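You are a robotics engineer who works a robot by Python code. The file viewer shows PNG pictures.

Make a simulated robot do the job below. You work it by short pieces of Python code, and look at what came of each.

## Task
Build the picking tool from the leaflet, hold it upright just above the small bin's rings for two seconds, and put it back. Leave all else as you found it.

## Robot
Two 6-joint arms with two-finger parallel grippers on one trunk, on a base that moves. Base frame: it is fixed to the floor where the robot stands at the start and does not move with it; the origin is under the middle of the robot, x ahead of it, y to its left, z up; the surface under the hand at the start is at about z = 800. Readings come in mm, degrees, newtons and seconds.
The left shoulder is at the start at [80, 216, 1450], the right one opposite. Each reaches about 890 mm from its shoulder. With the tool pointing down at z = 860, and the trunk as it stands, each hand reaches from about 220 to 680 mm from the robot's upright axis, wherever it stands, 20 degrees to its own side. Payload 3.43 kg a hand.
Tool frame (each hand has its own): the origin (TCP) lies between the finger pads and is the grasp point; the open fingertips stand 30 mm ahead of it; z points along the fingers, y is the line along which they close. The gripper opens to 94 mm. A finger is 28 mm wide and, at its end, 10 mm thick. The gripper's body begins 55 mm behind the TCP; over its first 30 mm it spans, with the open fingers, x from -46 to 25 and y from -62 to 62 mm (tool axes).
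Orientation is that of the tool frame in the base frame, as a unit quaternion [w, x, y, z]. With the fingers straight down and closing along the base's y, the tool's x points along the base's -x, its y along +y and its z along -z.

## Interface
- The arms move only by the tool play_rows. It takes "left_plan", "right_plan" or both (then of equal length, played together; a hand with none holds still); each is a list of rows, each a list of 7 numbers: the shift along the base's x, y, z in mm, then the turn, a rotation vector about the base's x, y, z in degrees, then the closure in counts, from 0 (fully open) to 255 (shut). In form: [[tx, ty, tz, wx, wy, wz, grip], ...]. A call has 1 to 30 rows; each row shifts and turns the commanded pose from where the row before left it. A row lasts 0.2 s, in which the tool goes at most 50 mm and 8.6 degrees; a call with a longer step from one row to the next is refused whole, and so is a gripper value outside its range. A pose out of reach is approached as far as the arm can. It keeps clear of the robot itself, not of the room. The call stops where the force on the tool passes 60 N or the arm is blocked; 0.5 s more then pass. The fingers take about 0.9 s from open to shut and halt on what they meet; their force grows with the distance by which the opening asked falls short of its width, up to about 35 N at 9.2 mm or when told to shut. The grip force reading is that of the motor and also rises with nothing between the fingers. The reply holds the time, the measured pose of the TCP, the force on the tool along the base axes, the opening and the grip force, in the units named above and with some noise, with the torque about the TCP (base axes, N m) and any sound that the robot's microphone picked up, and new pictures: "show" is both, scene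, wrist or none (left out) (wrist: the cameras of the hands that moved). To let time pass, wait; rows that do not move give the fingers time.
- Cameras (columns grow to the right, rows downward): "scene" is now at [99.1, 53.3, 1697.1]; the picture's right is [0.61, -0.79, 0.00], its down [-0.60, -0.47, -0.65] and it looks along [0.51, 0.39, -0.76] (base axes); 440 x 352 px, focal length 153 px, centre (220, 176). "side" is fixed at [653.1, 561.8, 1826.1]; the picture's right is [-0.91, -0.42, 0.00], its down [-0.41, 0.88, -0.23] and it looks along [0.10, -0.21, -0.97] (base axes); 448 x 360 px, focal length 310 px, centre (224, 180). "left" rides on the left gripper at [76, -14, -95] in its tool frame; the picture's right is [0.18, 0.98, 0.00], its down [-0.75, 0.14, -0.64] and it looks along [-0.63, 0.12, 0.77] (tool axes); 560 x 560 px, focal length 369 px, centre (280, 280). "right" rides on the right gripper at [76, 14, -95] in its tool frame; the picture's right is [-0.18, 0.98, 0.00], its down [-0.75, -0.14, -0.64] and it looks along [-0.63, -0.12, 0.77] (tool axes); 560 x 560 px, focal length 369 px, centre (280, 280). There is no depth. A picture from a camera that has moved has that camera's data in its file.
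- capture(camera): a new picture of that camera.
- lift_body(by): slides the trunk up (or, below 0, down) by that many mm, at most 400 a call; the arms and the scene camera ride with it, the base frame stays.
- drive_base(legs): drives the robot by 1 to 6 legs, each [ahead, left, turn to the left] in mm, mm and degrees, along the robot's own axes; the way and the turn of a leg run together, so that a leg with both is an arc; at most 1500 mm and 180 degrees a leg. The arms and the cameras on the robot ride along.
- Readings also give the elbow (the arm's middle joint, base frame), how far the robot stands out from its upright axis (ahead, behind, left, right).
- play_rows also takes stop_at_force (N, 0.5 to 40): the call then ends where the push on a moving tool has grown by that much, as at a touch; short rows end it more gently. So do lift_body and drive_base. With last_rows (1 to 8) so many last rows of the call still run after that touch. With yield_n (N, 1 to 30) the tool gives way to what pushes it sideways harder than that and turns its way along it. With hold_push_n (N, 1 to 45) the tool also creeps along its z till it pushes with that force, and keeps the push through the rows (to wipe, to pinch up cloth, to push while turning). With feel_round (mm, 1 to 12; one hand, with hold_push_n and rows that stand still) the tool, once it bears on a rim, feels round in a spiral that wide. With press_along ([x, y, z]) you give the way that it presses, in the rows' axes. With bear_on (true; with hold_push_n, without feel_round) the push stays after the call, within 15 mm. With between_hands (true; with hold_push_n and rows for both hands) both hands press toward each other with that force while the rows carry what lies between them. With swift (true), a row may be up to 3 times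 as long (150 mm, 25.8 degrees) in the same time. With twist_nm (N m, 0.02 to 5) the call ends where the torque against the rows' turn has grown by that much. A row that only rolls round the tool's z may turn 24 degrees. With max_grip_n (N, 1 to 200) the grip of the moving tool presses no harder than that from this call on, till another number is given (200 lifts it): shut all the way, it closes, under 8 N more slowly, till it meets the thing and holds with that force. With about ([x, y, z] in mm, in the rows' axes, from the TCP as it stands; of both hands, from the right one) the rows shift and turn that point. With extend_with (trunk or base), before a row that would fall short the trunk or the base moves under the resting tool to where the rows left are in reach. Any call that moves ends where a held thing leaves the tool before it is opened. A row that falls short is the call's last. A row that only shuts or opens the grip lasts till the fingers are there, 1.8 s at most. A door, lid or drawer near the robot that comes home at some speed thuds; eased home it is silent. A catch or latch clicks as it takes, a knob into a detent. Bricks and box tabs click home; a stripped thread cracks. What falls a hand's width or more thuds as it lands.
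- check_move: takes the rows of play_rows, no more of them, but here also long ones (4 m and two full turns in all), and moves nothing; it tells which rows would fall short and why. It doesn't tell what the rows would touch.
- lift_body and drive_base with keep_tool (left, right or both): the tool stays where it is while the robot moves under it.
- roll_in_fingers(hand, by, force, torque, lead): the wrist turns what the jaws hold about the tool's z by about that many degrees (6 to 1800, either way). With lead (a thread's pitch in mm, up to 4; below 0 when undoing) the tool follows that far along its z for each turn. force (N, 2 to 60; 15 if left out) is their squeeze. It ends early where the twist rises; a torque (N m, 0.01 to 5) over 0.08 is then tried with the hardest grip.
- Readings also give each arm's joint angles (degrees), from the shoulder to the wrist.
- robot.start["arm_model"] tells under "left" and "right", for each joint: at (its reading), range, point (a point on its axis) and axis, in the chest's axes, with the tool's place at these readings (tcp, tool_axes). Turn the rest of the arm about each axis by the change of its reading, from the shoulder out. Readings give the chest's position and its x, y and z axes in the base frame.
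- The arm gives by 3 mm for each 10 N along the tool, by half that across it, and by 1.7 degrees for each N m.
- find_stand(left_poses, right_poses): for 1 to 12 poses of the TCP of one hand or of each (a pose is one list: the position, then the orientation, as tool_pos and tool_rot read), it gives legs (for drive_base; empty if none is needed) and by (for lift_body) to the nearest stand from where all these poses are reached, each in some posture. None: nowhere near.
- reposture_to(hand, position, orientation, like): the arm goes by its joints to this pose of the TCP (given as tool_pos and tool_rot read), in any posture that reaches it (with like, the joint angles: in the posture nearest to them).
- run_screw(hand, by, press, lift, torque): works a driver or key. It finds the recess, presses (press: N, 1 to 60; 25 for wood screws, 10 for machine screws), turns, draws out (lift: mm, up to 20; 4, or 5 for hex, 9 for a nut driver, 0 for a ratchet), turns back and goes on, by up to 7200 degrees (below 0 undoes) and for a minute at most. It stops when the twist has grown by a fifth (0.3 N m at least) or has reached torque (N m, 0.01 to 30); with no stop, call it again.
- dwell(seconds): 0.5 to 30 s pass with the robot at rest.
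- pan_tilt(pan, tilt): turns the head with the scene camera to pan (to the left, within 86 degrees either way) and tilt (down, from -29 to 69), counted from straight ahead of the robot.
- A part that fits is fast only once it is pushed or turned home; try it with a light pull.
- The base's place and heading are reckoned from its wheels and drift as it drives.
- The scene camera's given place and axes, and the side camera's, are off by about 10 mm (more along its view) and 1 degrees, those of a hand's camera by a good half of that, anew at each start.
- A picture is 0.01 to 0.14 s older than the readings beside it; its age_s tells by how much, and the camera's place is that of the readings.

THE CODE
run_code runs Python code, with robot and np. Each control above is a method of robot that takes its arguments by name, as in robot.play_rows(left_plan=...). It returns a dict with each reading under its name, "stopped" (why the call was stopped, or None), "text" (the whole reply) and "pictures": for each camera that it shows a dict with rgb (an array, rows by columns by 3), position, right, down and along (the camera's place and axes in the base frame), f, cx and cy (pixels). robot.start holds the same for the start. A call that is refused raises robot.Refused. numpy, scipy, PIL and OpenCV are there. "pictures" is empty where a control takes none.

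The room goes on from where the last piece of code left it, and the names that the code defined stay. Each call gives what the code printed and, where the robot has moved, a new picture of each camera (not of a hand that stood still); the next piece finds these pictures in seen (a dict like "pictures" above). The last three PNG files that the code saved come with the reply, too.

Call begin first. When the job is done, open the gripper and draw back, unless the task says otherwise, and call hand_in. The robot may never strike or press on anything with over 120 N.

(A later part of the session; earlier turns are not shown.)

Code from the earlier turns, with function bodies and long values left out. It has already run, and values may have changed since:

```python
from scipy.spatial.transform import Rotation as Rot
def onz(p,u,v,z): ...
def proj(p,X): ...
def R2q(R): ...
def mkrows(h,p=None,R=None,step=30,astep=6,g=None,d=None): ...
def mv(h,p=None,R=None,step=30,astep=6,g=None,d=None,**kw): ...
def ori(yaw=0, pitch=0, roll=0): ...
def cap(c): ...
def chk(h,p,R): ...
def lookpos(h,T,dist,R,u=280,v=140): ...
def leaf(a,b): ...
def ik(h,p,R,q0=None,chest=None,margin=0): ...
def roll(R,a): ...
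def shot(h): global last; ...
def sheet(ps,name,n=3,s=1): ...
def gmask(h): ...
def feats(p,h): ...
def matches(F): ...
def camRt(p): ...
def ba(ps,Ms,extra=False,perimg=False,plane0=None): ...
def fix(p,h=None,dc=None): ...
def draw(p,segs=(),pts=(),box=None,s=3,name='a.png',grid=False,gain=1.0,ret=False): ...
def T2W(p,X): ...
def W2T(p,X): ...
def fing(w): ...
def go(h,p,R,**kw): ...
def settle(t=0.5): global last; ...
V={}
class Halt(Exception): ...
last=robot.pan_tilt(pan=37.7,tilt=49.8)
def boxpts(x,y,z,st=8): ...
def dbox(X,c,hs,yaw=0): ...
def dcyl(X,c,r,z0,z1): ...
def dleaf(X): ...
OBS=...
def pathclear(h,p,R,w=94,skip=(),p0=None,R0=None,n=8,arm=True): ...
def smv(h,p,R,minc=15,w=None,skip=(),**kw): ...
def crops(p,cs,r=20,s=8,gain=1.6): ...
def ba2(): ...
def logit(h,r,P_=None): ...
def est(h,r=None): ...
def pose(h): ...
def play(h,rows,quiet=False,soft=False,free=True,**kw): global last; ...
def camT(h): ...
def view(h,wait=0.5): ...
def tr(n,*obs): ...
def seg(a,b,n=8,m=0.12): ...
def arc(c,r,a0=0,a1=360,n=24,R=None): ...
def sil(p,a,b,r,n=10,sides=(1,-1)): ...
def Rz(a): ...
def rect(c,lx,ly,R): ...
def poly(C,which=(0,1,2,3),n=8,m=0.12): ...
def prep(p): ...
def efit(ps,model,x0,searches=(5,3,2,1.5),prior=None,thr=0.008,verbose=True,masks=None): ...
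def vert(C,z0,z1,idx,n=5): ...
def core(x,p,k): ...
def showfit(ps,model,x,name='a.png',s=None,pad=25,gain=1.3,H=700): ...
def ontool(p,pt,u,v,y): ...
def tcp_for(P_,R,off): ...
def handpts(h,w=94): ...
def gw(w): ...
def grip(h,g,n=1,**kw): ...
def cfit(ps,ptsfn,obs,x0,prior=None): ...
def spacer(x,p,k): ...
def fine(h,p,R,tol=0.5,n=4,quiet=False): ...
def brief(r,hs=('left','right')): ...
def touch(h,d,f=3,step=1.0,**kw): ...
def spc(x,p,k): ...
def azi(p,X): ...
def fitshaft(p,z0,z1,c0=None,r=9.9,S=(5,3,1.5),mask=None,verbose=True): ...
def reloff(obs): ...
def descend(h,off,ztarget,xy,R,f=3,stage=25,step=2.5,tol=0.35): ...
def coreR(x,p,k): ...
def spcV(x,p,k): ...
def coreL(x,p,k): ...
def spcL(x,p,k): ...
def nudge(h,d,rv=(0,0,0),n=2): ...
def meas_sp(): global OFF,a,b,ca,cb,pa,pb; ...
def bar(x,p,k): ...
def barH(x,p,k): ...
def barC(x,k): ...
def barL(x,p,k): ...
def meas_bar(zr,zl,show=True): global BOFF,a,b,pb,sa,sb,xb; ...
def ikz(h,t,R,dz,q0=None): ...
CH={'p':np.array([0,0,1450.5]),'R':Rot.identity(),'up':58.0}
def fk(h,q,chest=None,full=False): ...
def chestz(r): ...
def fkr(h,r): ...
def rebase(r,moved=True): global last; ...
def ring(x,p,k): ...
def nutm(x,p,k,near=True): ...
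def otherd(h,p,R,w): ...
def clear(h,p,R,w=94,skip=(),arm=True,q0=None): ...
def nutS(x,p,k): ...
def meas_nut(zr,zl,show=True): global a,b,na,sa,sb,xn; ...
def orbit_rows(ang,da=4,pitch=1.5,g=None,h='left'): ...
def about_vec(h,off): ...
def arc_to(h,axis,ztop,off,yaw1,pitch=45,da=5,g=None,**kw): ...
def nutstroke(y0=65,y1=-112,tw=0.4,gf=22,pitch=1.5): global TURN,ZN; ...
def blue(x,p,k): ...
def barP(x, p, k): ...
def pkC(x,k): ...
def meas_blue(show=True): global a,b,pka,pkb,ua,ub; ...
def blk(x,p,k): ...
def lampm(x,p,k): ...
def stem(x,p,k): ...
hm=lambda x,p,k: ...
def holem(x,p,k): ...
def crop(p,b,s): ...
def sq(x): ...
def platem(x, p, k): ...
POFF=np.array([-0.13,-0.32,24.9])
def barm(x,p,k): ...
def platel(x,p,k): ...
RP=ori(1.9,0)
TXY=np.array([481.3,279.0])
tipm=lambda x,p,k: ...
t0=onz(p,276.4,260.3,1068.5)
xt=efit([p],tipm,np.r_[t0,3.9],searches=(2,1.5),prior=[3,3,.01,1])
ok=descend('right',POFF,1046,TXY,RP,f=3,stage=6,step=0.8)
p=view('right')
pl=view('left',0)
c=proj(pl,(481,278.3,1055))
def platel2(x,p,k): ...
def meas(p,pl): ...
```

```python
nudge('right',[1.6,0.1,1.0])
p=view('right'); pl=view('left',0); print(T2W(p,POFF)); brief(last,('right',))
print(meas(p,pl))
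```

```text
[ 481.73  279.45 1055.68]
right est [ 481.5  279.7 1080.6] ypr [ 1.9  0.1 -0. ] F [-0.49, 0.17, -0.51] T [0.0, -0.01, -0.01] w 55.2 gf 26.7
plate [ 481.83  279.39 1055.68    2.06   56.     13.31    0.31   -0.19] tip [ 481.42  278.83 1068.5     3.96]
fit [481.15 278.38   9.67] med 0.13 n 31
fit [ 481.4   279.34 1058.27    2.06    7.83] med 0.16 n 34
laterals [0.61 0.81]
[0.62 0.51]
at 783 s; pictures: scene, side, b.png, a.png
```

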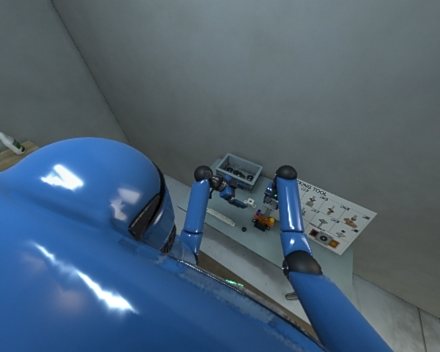

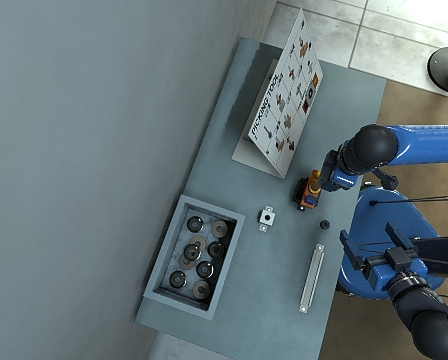

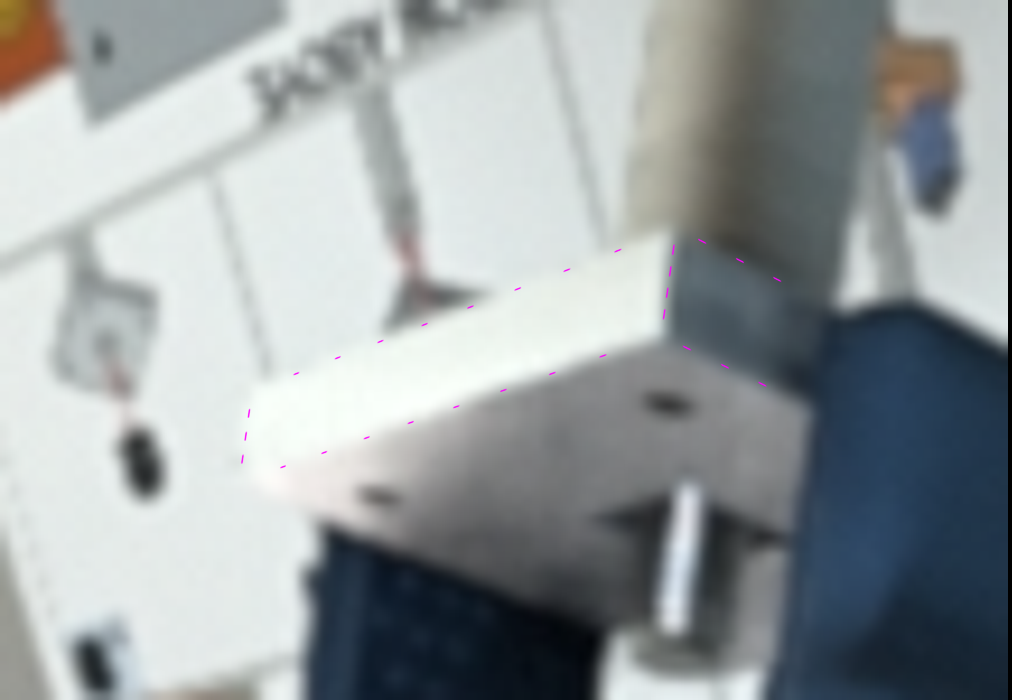

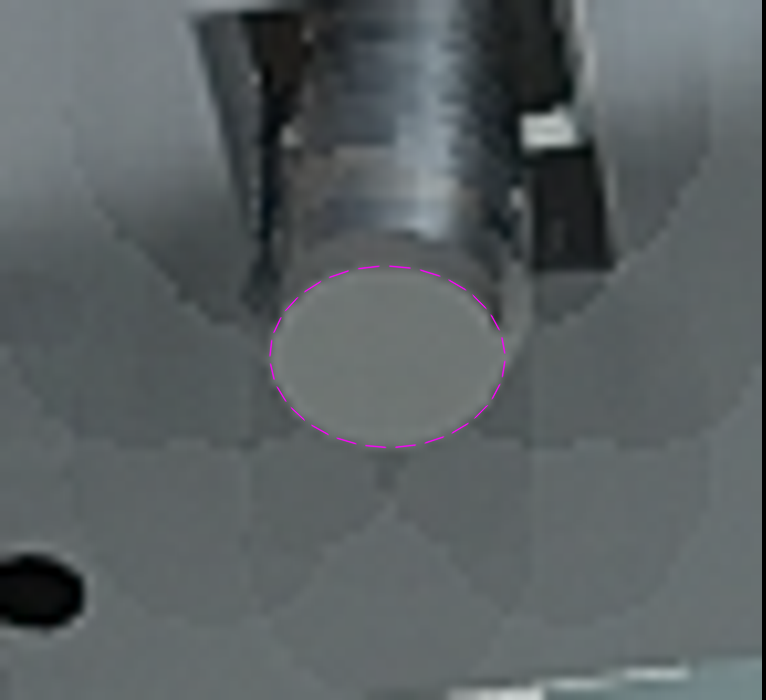

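```python
nudge('right',[0,-0.5,0])
touch('right',[0,0,-10],f=4,step=0.7)
p=view('right'); pl=view('left',0); print(T2W(p,POFF)); brief(last,('right',))
print(meas(p,pl))
draw(p,box=(235,215,320,310),s=9,name='a.png',grid=10,gain=1.3)
```

```text
right est [ 482.9  278.3 1072.4] ypr [ 1.9 -0.   0. ] F [-0.8, -0.3, 1.3] T [-0.01, 0.04, 0.0] w 55.2 gf 27.4
STOPPED stopped in row 15 (right hand): the force on the tool changed by as much as was asked; the commanded pose now lies on the row's line, as far along as the tool got
  >> stopped in row 15 (right hand): the force on the tool changed by as much as was asked; the commanded pose now lies on the row's line, as far along as the tool got
[ 483.04  278.05 1047.57]
right est [ 482.9  278.4 1072.5] ypr [ 1.9 -0.   0. ] F [-0.99, -0.01, 1.0] T [0.02, 0.05, 0.02] w 55.2 gf 27.4
plate [ 483.17  278.01 1047.57    2.01   56.     13.24    0.11   -0.13] tip [ 481.68  278.44 1068.5     3.92]
fit [481.43 278.59   9.65] med 0.15 n 31
fit [ 482.95  277.82 1049.99    2.01    7.82] med 0.14 n 33
laterals [-0.17  0.66]
[ 1.18 -0.37]
at 788 s; pictures: scene, right, side, b.png, a.png
```

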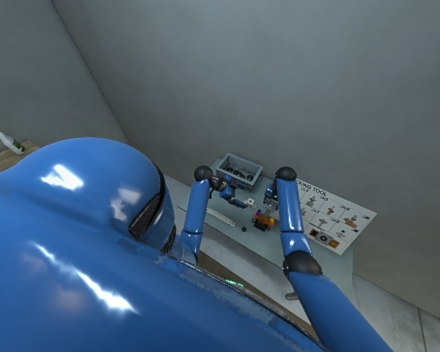

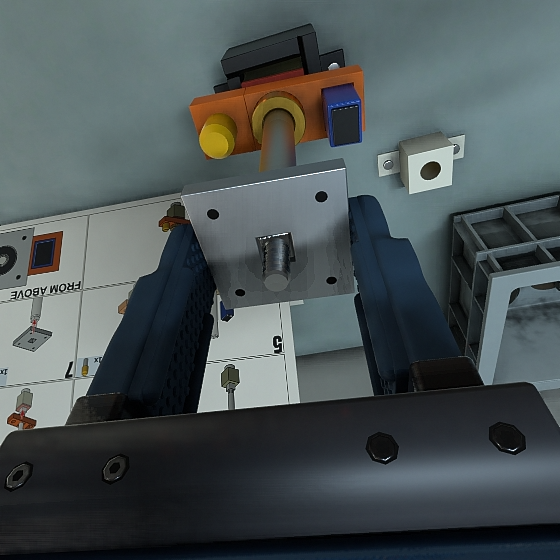

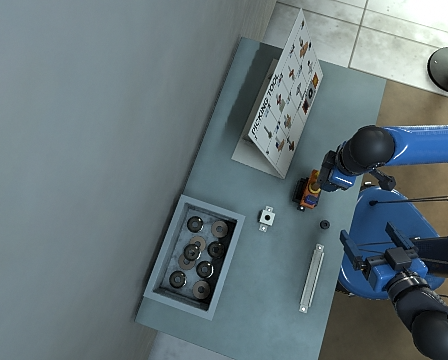

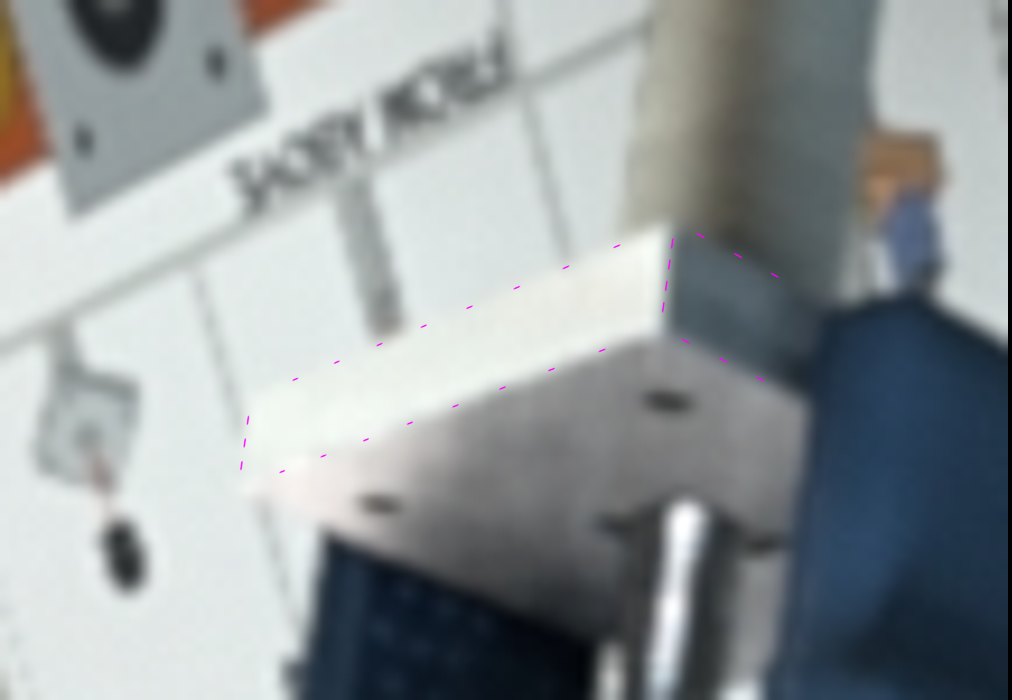

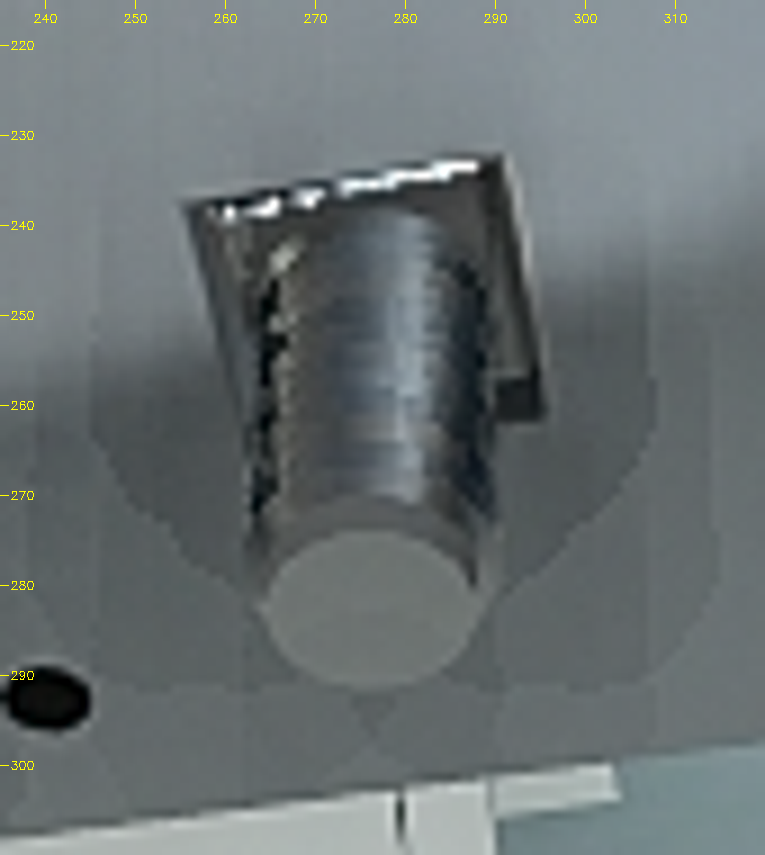

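```python
nudge('right',[-0.9,0.3,0]); settle(); print(last['right_mean force'])
touch('right',[0,0,-5],f=12,step=0.6); settle(); brief(last,('right',))
pl=view('left',0); x2=efit([pl],platel2,[481.5,278.4,1050,2,7.8],searches=(3,2,1.5),prior=[3,3,3,.1,.3])
```

```text
[0.74, -0.53, 1.05]
right est [ 483.1  278.9 1071.9] ypr [ 1.9  0.1 -0.1] F [1.2, -0.2, 12.2] T [0.02, 0.05, 0.01] w 55.2 gf 27.2
right est [ 483.1  278.9 1071.9] ypr [ 1.9  0.1 -0.1] F [0.81, -0.99, 11.89] T [-0.01, 0.0, 0.0] w 55.2 gf 27.5
fit [ 482.42  279.28 1049.93    2.      7.79] med 0.15 n 33
at 791 s; pictures: scene, side
```

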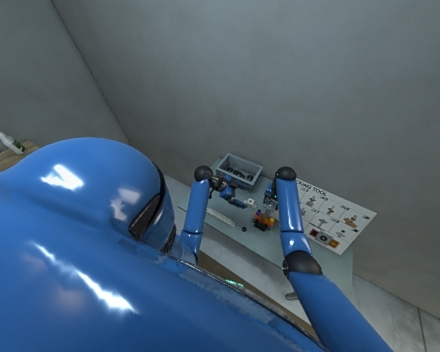

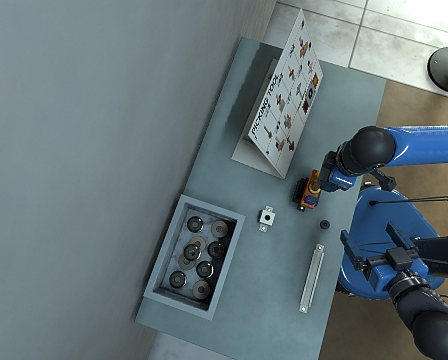

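```python
nudge('right',[0,0,3.6],n=3); settle(); print(last['right_mean force'])
grip('right',gw(75),3); settle(); print(last['right_mean force'])
touch('right',[0,0,42],f=3,step=5)
p=view('right'); pl=view('left',0); V['plate_done']=p; V['plate_doneL']=pl
xp=efit([p],platem,[481.5,278.4,1049,2,56,13,0,0],searches=(5,3,2,1.5),prior=[3,3,3,3,.01,2,5,5])
xt=efit([p],tipm,np.r_[481.8,278.7,1068.5,4],searches=(4,2,1.5),prior=[3,3,.01,.1])
showfit([p],platem,xp,gain=1.3,pad=40)
c=proj(pl,(481,278.3,1050))
draw(pl,box=(c[0]-60,c[1]-50,c[0]+60,c[1]+50),s=7,name='b.png',grid=20,gain=1)
```

```text
[0.81, 0.06, 2.56]
right est [ 481.2  278.9 1070.5] ypr [ 1.9 -0.1 -0.2] F [0.22, 0.07, 1.04] T [0.02, 0.03, -0.05] w 75.1 gf 0.0
[-0.09, -0.22, -0.4]
right est [ 481.6  278.1 1112.2] ypr [ 1.9 -0.1 -0.2] F [-0.2, 0.2, -0.1] T [0.03, -0.02, 0.01] w 75.1 gf 0.1
fit [ 481.89  278.61 1047.2     2.34   56.     13.35    0.47   -0.03] med 0.14 n 76
fit [ 480.85  278.87 1068.5     3.93] med 0.09 n 28
at 797 s; pictures: scene, right, side, a.png, b.png
```

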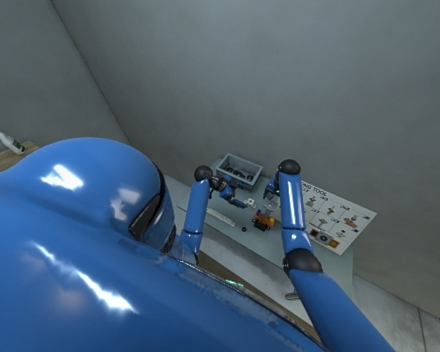

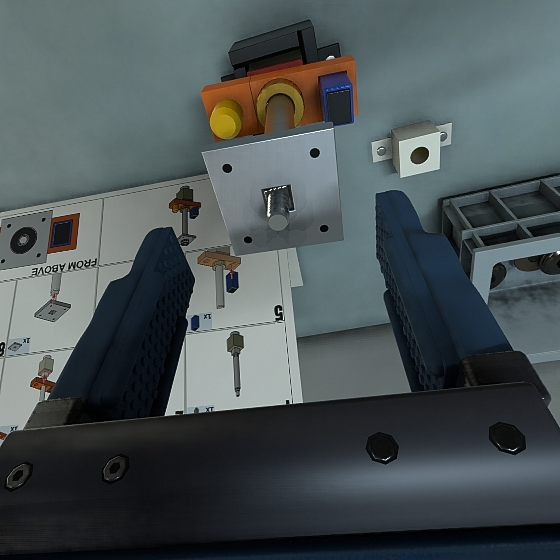

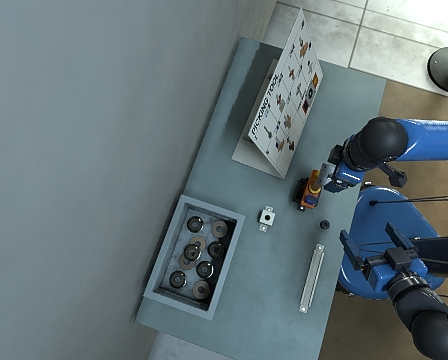

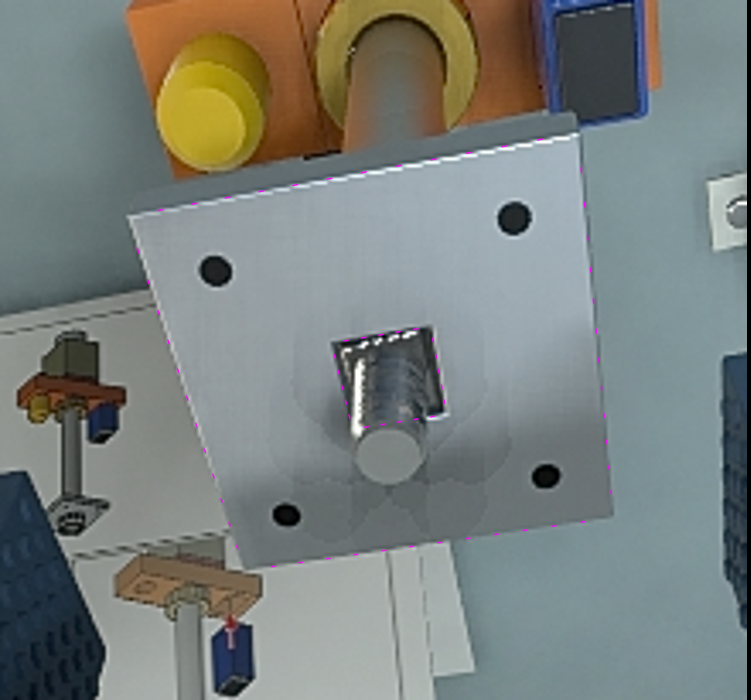

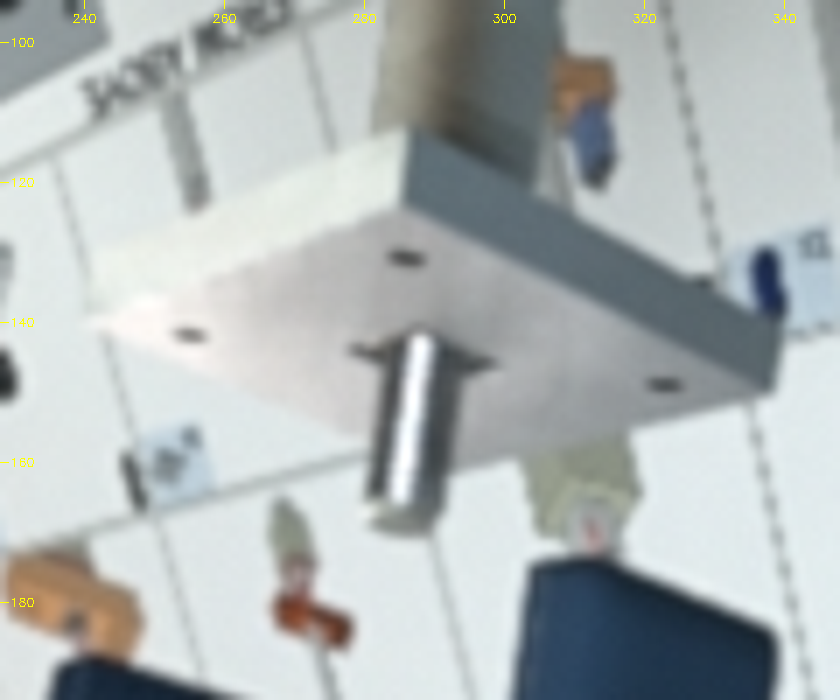

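```python
def boxd(c,hx,hy,z0,z1,yaw):
    def f(X):
        Y=Rz(-yaw).apply(X.reshape(-1,3)-np.r_[c,0]); d=np.c_[np.abs(Y[:,0])-hx,np.abs(Y[:,1])-hy,np.maximum(z0-Y[:,2],Y[:,2]-z1)]
        return np.linalg.norm(np.maximum(d,0),axis=1)+np.minimum(d.max(1),0)
    return f
OBS['plate']=boxd((481.3,278.6),28,28,1041,1050,2)
smv('left',(330,620,1130),ori(0,40))
for dz in [0,-40,-70,-100]:
    for yaw in [0,20,40,60]:
        ch=CH['p']+[0,0,dz]; q,e=ik('right',np.array([390,345,831.]),ori(yaw,0),chest=ch)
        print(dz,yaw,np.round(q),round(e,1),clear('right',np.array([390,345,831.]),ori(yaw,0),50,skip=('table','blk'),arm=False)[:3])
```

```text
left est [ 328.9  620.7 1130.5] ypr [-0.4 40.   0.5] F [0.2, -0.2, 0.0] T [0.01, -0.03, -0.03] w 93.7 gf 0.0
0 0 [-43.  42.   0.  12.   0. -51.  43.] 18.3 [(20.4, 'body', 'plate'), (22.9, 'fing', 'rail'), (24.4, 'body', 'bar')]
0 20 [-43.  42.   0.  12.   0. -51.  23.] 18.3 [(16.6, 'body', 'plate'), (17.0, 'body', 'bar'), (22.0, 'fing', 'rail')]
0 40 [-43.  42.   0.  12.   0. -51.   3.] 18.3 [(12.0, 'body', 'bar'), (17.7, 'body', 'core'), (17.9, 'body', 'blue')]
0 60 [-43.  42.   0.  12.   0. -51. -17.] 18.3 [(4.2, 'body', 'bar'), (12.3, 'body', 'blue'), (20.0, 'body', 'core')]
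-40 0 [-43.  42.   0.  20.   0. -62.  43.] 0.0 [(20.4, 'body', 'plate'), (22.9, 'fing', 'rail'), (24.4, 'body', 'bar')]
-40 20 [-43.  42.   0.  20.   0. -62.  23.] 0.0 [(16.6, 'body', 'plate'), (17.0, 'body', 'bar'), (22.0, 'fing', 'rail')]
-40 40 [-43.  43.   0.  19.   0. -62.   3.] 0.0 [(12.0, 'body', 'bar'), (17.7, 'body', 'core'), (17.9, 'body', 'blue')]
-40 60 [-43.  43.   0.  19.   0. -62. -17.] 0.0 [(4.2, 'body', 'bar'), (12.3, 'body', 'blue'), (20.0, 'body', 'core')]
-70 0 [-43.  35.   0.  40.   0. -75.  43.] 0.0 [(20.4, 'body', 'plate'), (22.9, 'fing', 'rail'), (24.4, 'body', 'bar')]
-70 20 [-43.  35.   0.  40.   0. -75.  23.] 0.0 [(16.6, 'body', 'plate'), (17.0, 'body', 'bar'), (22.0, 'fing', 'rail')]
-70 40 [-43.  35.   0.  40.   0. -75.   3.] 0.0 [(12.0, 'body', 'bar'), (17.7, 'body', 'core'), (17.9, 'body', 'blue')]
-70 60 [-43.  35.   0.  40.   0. -75. -17.] 0.0 [(4.2, 'body', 'bar'), (12.3, 'body', 'blue'), (20.0, 'body', 'core')]
-100 0 [-43.  32.   0.  50.   0. -83.  43.] 0.0 [(20.4, 'body', 'plate'), (22.9, 'fing', 'rail'), (24.4, 'body', 'bar')]
-100 20 [-43.  32.   0.  50.   0. -83.  23.] 0.0 [(16.6, 'body', 'plate'), (17.0, 'body', 'bar'), (22.0, 'fing', 'rail')]
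-100 40 [-43.  32.   0.  50.   0. -83.   3.] 0.0 [(12.0, 'body', 'bar'), (17.7, 'body', 'core'), (17.9, 'body', 'blue')]
-100 60 [-43.  32.   0.  50.   0. -83. -17.] 0.0 [(4.2, 'body', 'bar'), (12.3, 'body', 'blue'), (20.0, 'body', 'core')]
at 800 s; pictures: scene, left, side
```

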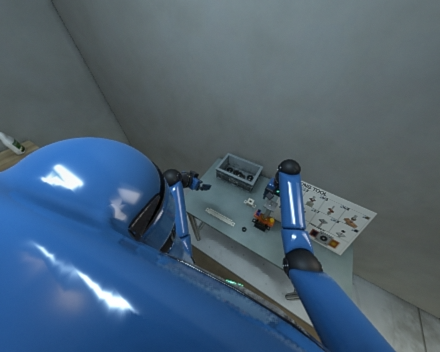

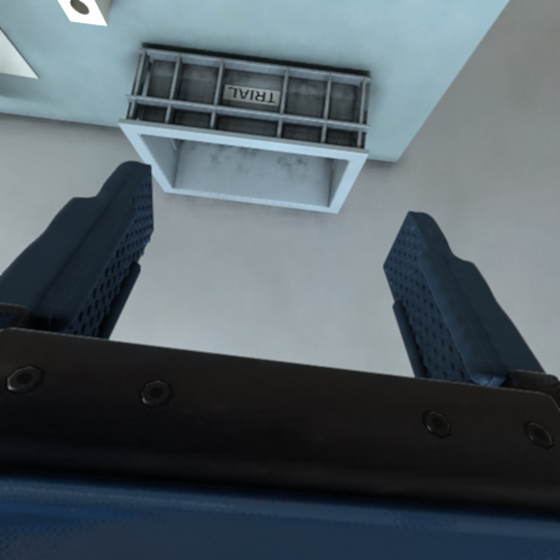

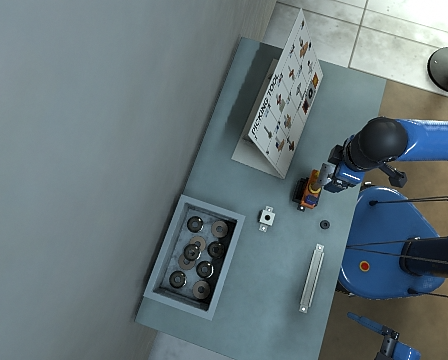

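```python
for yaw in [-40,-30,-20,-10]: print(yaw,clear('right',np.array([390,345,831.]),ori(yaw,0),50,skip=('table','blk'),arm=False)[:3])
smv('right',(470,290,1128),ori(0,8),step=15,minc=20)
smv('right',(375,365,1120),ori(-5,15),step=20,minc=20)
smv('right',(358,362,990),ori(-10,0),step=20,minc=20)
r=robot.lift_body(by=-80); rebase(r,False)
p=view('right'); V['blk2']=p
draw(p,[arc((390,345,814),15)[:,:3]],s=1.6,name='a.png',grid=40,gain=1.5)
```

```text
-40 [(16.1, 'body', 'bar'), (24.0, 'body', 'blue'), (26.0, 'fing', 'rail')]
-30 [(19.7, 'body', 'bar'), (23.2, 'fing', 'rail'), (28.3, 'body', 'blue')]
-20 [(22.0, 'fing', 'rail'), (23.3, 'body', 'bar'), (30.1, 'body', 'plate')]
-10 [(21.8, 'fing', 'rail'), (25.0, 'body', 'bar'), (26.3, 'body', 'plate')]
right est [ 469.8  290.3 1127.8] ypr [ 0.2  8.1 -0. ] F [0.1, -0.9, 0.1] T [-0.01, 0.03, -0.01] w 75.1 gf 0.0
right est [ 375.3  365.6 1120.6] ypr [-5.  15.1 -0. ] F [-0.7, -0.2, 0.0] T [-0.02, 0.01, -0.01] w 75.1 gf 0.1
right est [357.3 360.2 989.8] ypr [-10.   -0.2  -0.5] F [-0.1, -0.3, -0.5] T [0.03, 0.0, 0.01] w 75.1 gf 0.1
[ -78.75  193.8  1418.5 ] [ 0.    0.   -0.13] [-77.5, 195.2, -0.1] [-76.4, 193.4, 1421.3]
left est [ 328.4  620.4 1049.1] ypr [-0.7 40.1  0.5] F [-0.05, -0.65, 0.04] T [-0.03, 0.0, -0.01] w 93.7 gf 0.1
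right est [357.7 360.6 908.6] ypr [-9.9 -0.2 -0.4] F [0.1, -0.03, 0.11] T [0.01, 0.0, 0.04] w 75.1 gf 0.1
at 807 s; pictures: scene, right, left, side, a.png
```

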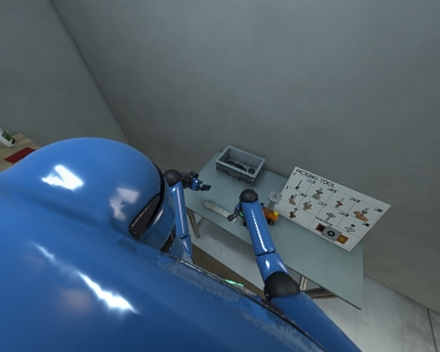

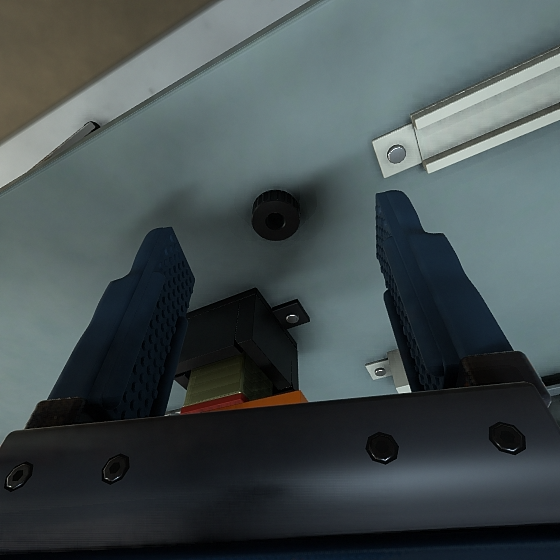

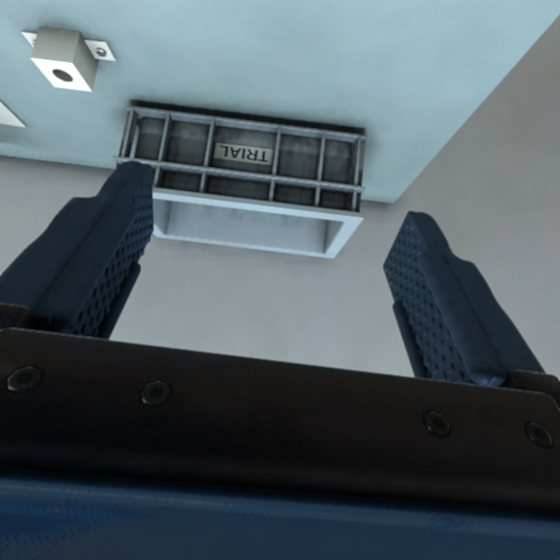

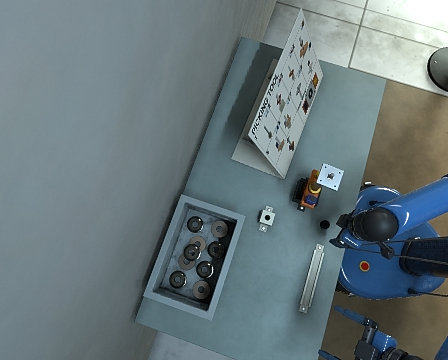

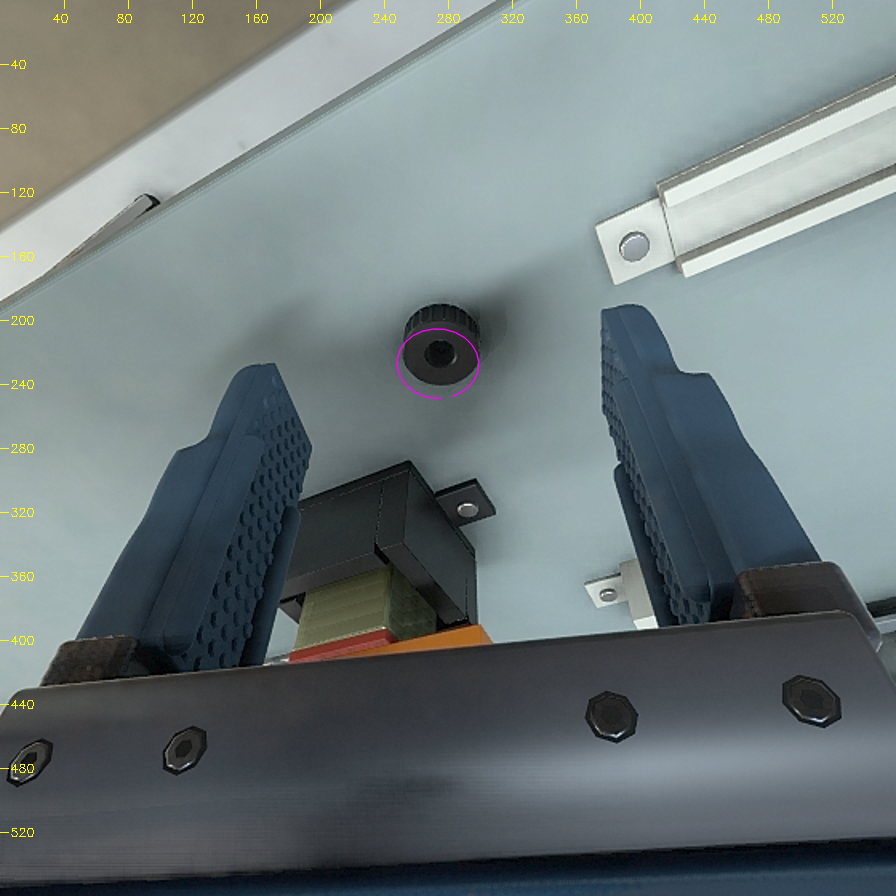

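```python
def blkm(x,p,k):
    # cx,cy,zbottom,r,h, rx, ry
    R_=Rot.from_euler('xy',x[5:7],degrees=True);up_=R_.apply([0,0,1]);c=x[:3];v=p['position'][:2]-c[:2];a0=np.degrees(np.arctan2(v[1],v[0]))
    return np.vstack([arc(c,x[3],a0-75,a0+75,16,R=R_),arc(c+up_*x[4],x[3],a0+100,a0+260,18,R=R_),sil(p,c+up_*1.5,c+up_*(x[4]-1.5),x[3],5)])
x=efit([p],blkm,[386,347,799.5,14,13,0,0],searches=(5,3,2,1.5),prior=[5,5,.01,2,3,.01,.01]); showfit([p],blkm,x,gain=2,name='b.png'); BN=x
grip('right',gw(48),2)
RN=ori(-12,0)
smv('right',np.r_[BN[:2],862],RN,step=12,minc=15,skip=('blk',)); fine('right',np.r_[BN[:2],860],RN)
p=view('right'); V['blk3']=p
x=efit([p],blkm,BN,searches=(5,3,2,1.5),prior=[5,5,.01,2,3,.01,.01]); showfit([p],blkm,x,gain=2); BN=x
```

```text
fit [387.34 347.04 799.5   14.01  11.94  -0.     0.  ] med 0.08 n 51
right est [357.4 360.3 908.6] ypr [-9.9 -0.2 -0.4] F [0.03, 0.0, -0.14] T [-0.03, 0.02, 0.01] w 47.7 gf 0.1
right est [387.1 347.  862.7] ypr [-12.3  -0.    0. ] F [0.2, -0.1, 1.2] T [-0.03, 0.01, 0.03] w 47.7 gf 0.0
right est [387.5 347.8 860.4] ypr [-12.2  -0.4   0.3] F [0.5, 0.2, -0.1] T [-0.01, -0.03, 0.0] w 47.7 gf 0.1
fit [388.02 346.68 799.5   14.27  11.67  -0.     0.  ] med 0.08 n 51
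at 812 s; pictures: scene, right, side, b.png, a.png
```

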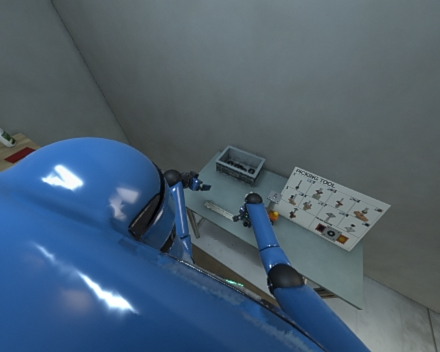

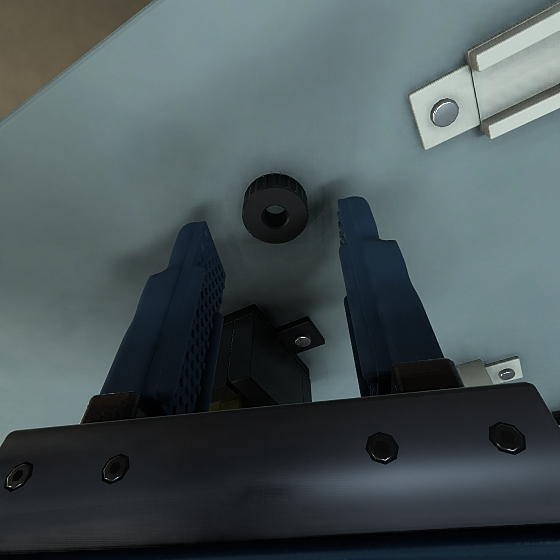

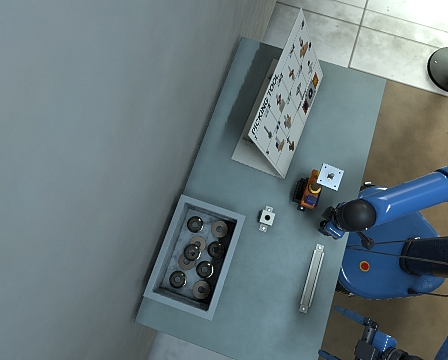

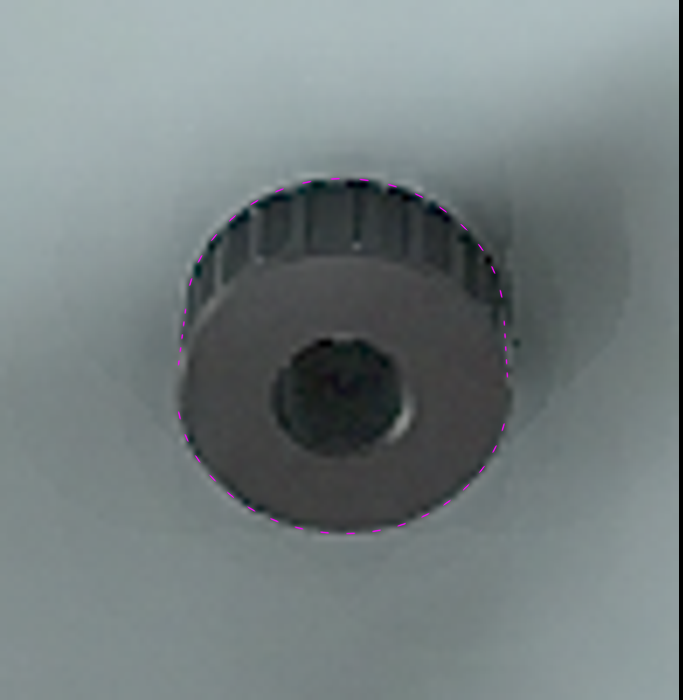

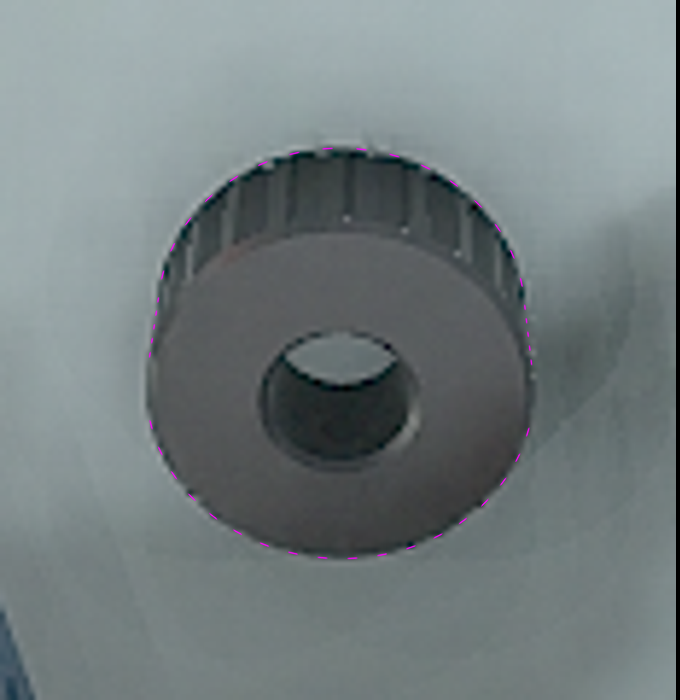

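```python
descend('right',np.zeros(3),836,BN[:2],RN,f=3,stage=14,step=3)
fine('right',np.r_[BN[:2],835],RN)
touch('right',[0,0,-8],f=3,step=0.7)
p=view('right'); brief(last,('right',))
zt=T2W(p,[0,0,30])[2]
x=efit([p],blkm,np.r_[BN[:2],zt,14.1,12,0,0],searches=(5,3,2,1.5),prior=[5,5,.01,2,3,.01,.01]); showfit([p],blkm,x,gain=2,pad=70); print(W2T(p,x[:3]))
fc=[T2W(p,[sx*14,sy*last['right_grip_width']/2,30]) for sx in (1,-1) for sy in (1,-1)]
draw(p,pts=fc,box=(170,170,380,330),s=6,name='b.png',gain=2,grid=20)
```

```text
part [387.46 347.15 846.99] F [0.0, 0.9, -0.1]
part [388.   346.55 835.17] F [0.1, -0.4, 0.4]
right est [386.6 346.5 835.8] ypr [-11.7  -0.3   0.3] F [0.3, 0.1, 0.0] T [-0.01, 0.0, 0.03] w 47.7 gf 0.0
right est [386.6 345.5 832.8] ypr [-11.7  -0.3   0.2] F [0.1, 0.3, 0.5] T [-0.02, -0.01, -0.04] w 47.7 gf 0.1
STOPPED stopped in row 11 (right hand): the force on the tool changed by as much as was asked; the commanded pose now lies on the row's line, as far along as the tool got
  >> stopped in row 11 (right hand): the force on the tool changed by as much as was asked; the commanded pose now lies on the row's line, as far along as the tool got
right est [386.8 345.4 832.2] ypr [-11.7  -0.3   0.2] F [-0.31, -0.43, 0.94] T [-0.07, 0.0, -0.03] w 47.7 gf 0.1
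fit [387.97 346.88 802.15  14.24  11.48  -0.     0.  ] med 0.13 n 51
[-1.    1.53 30.  ]
at 820 s; pictures: scene, right, side, a.png, b.png
```

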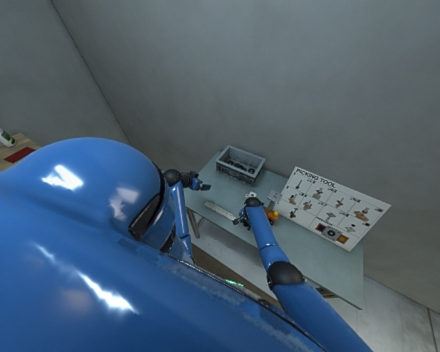

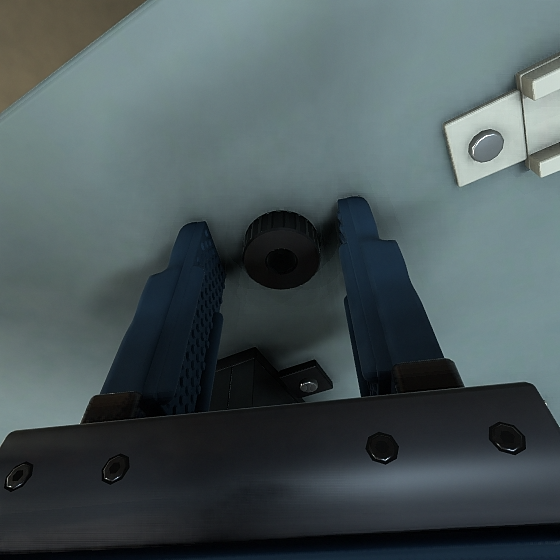

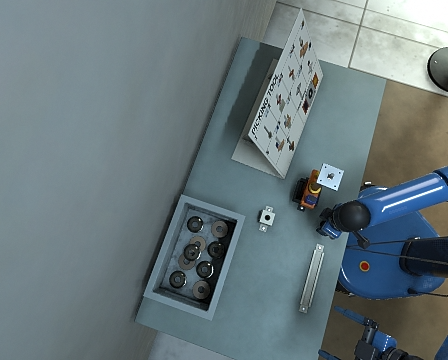

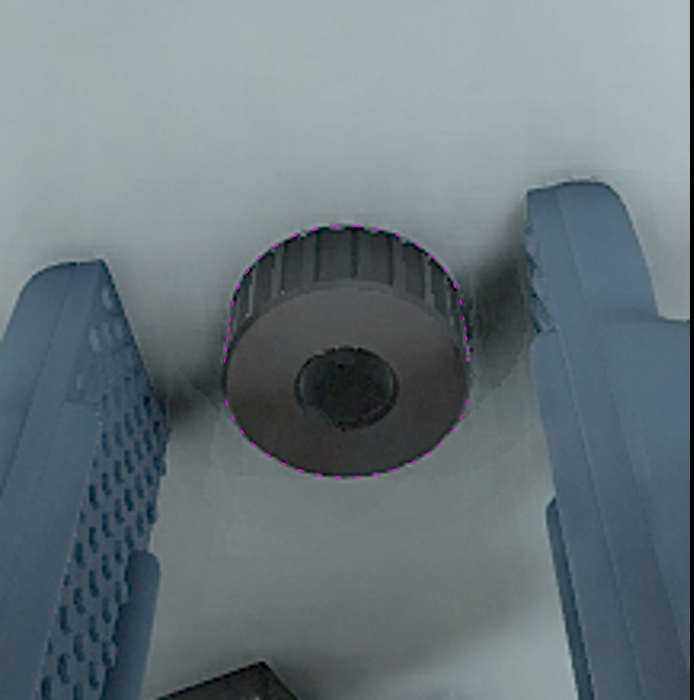

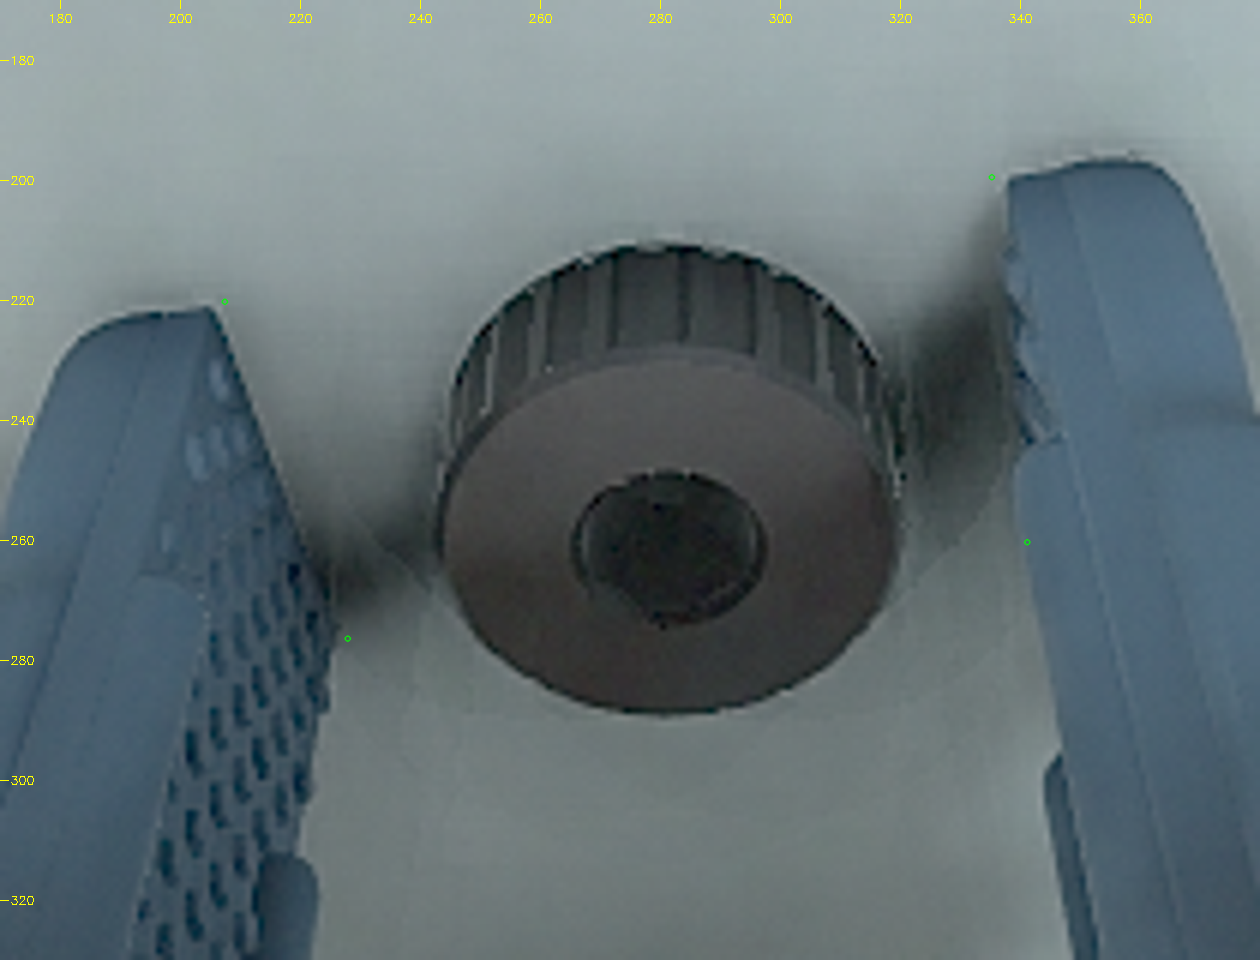

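```python
pe,Re=est('right')
nudge('right',Re.apply([-1.0,1.2,0])+[0,0,2.5])
p=view('right')
x=efit([p],blkm,np.r_[388,346.9,zt,14.2,11.6,0,0],searches=(5,3,2,1.5),prior=[5,5,.01,2,3,.01,.01]); print(W2T(p,x[:3]),p['tp'])
```

```text
fit [386.77 346.78 802.15  14.11  11.45   0.     0.  ] med 0.1 n 51
[ 1.35 -0.19 31.27] [388.27 346.48 833.41]
at 821 s; pictures: scene, side
```

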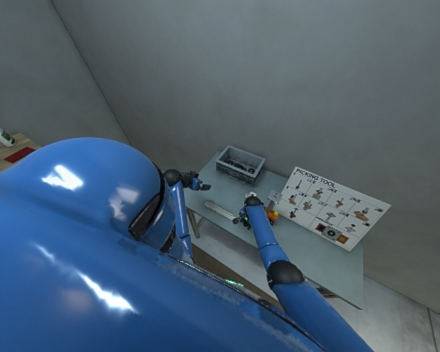

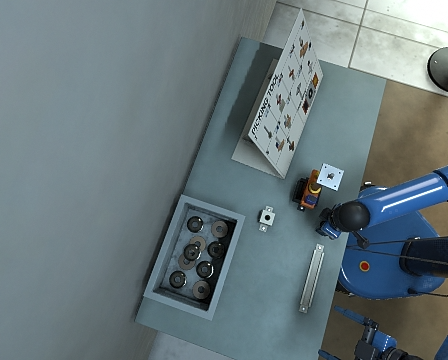

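```python
def nutoff(p,x0=None,free=False):
    x0=np.r_[T2W(p,[0,0,32.3]),14.24,11.5,0,0] if x0 is None else x0
    x=efit([p],blkm,x0,searches=(4,3,2,1.5),prior=[5,5,4,.005,.01]+([3,3] if free else [.01,.01]),verbose=False); return x,W2T(p,x[:3])
x,o=nutoff(p); print(o)
if abs(o[0])>0.4:
    pe,Re=est('right'); nudge('right',Re.apply([o[0]*0.9,0,0])); p=view('right'); x,o=nutoff(p); print(o)
grip('right',255,2,max_grip_n=15); settle(); brief(last,('right',))
p=view('right',0); x,o=nutoff(p); print(o); showfit([p],blkm,x,gain=2,pad=50)
```

```text
[ 0.67 -0.32 32.26]
[-0.62 -0.28 31.81]
right est [388.1 347.7 833.1] ypr [-11.7  -0.4   0.2] F [0.09, 0.01, 0.37] T [0.02, -0.03, 0.02] w 27.8 gf 12.4
right est [388.1 347.7 833.1] ypr [-11.7  -0.4   0.2] F [0.14, -0.33, 0.54] T [0.02, 0.01, -0.03] w 27.8 gf 13.0
[-0.31 -0.03 32.01]
at 825 s; pictures: scene, right, side, a.png
```

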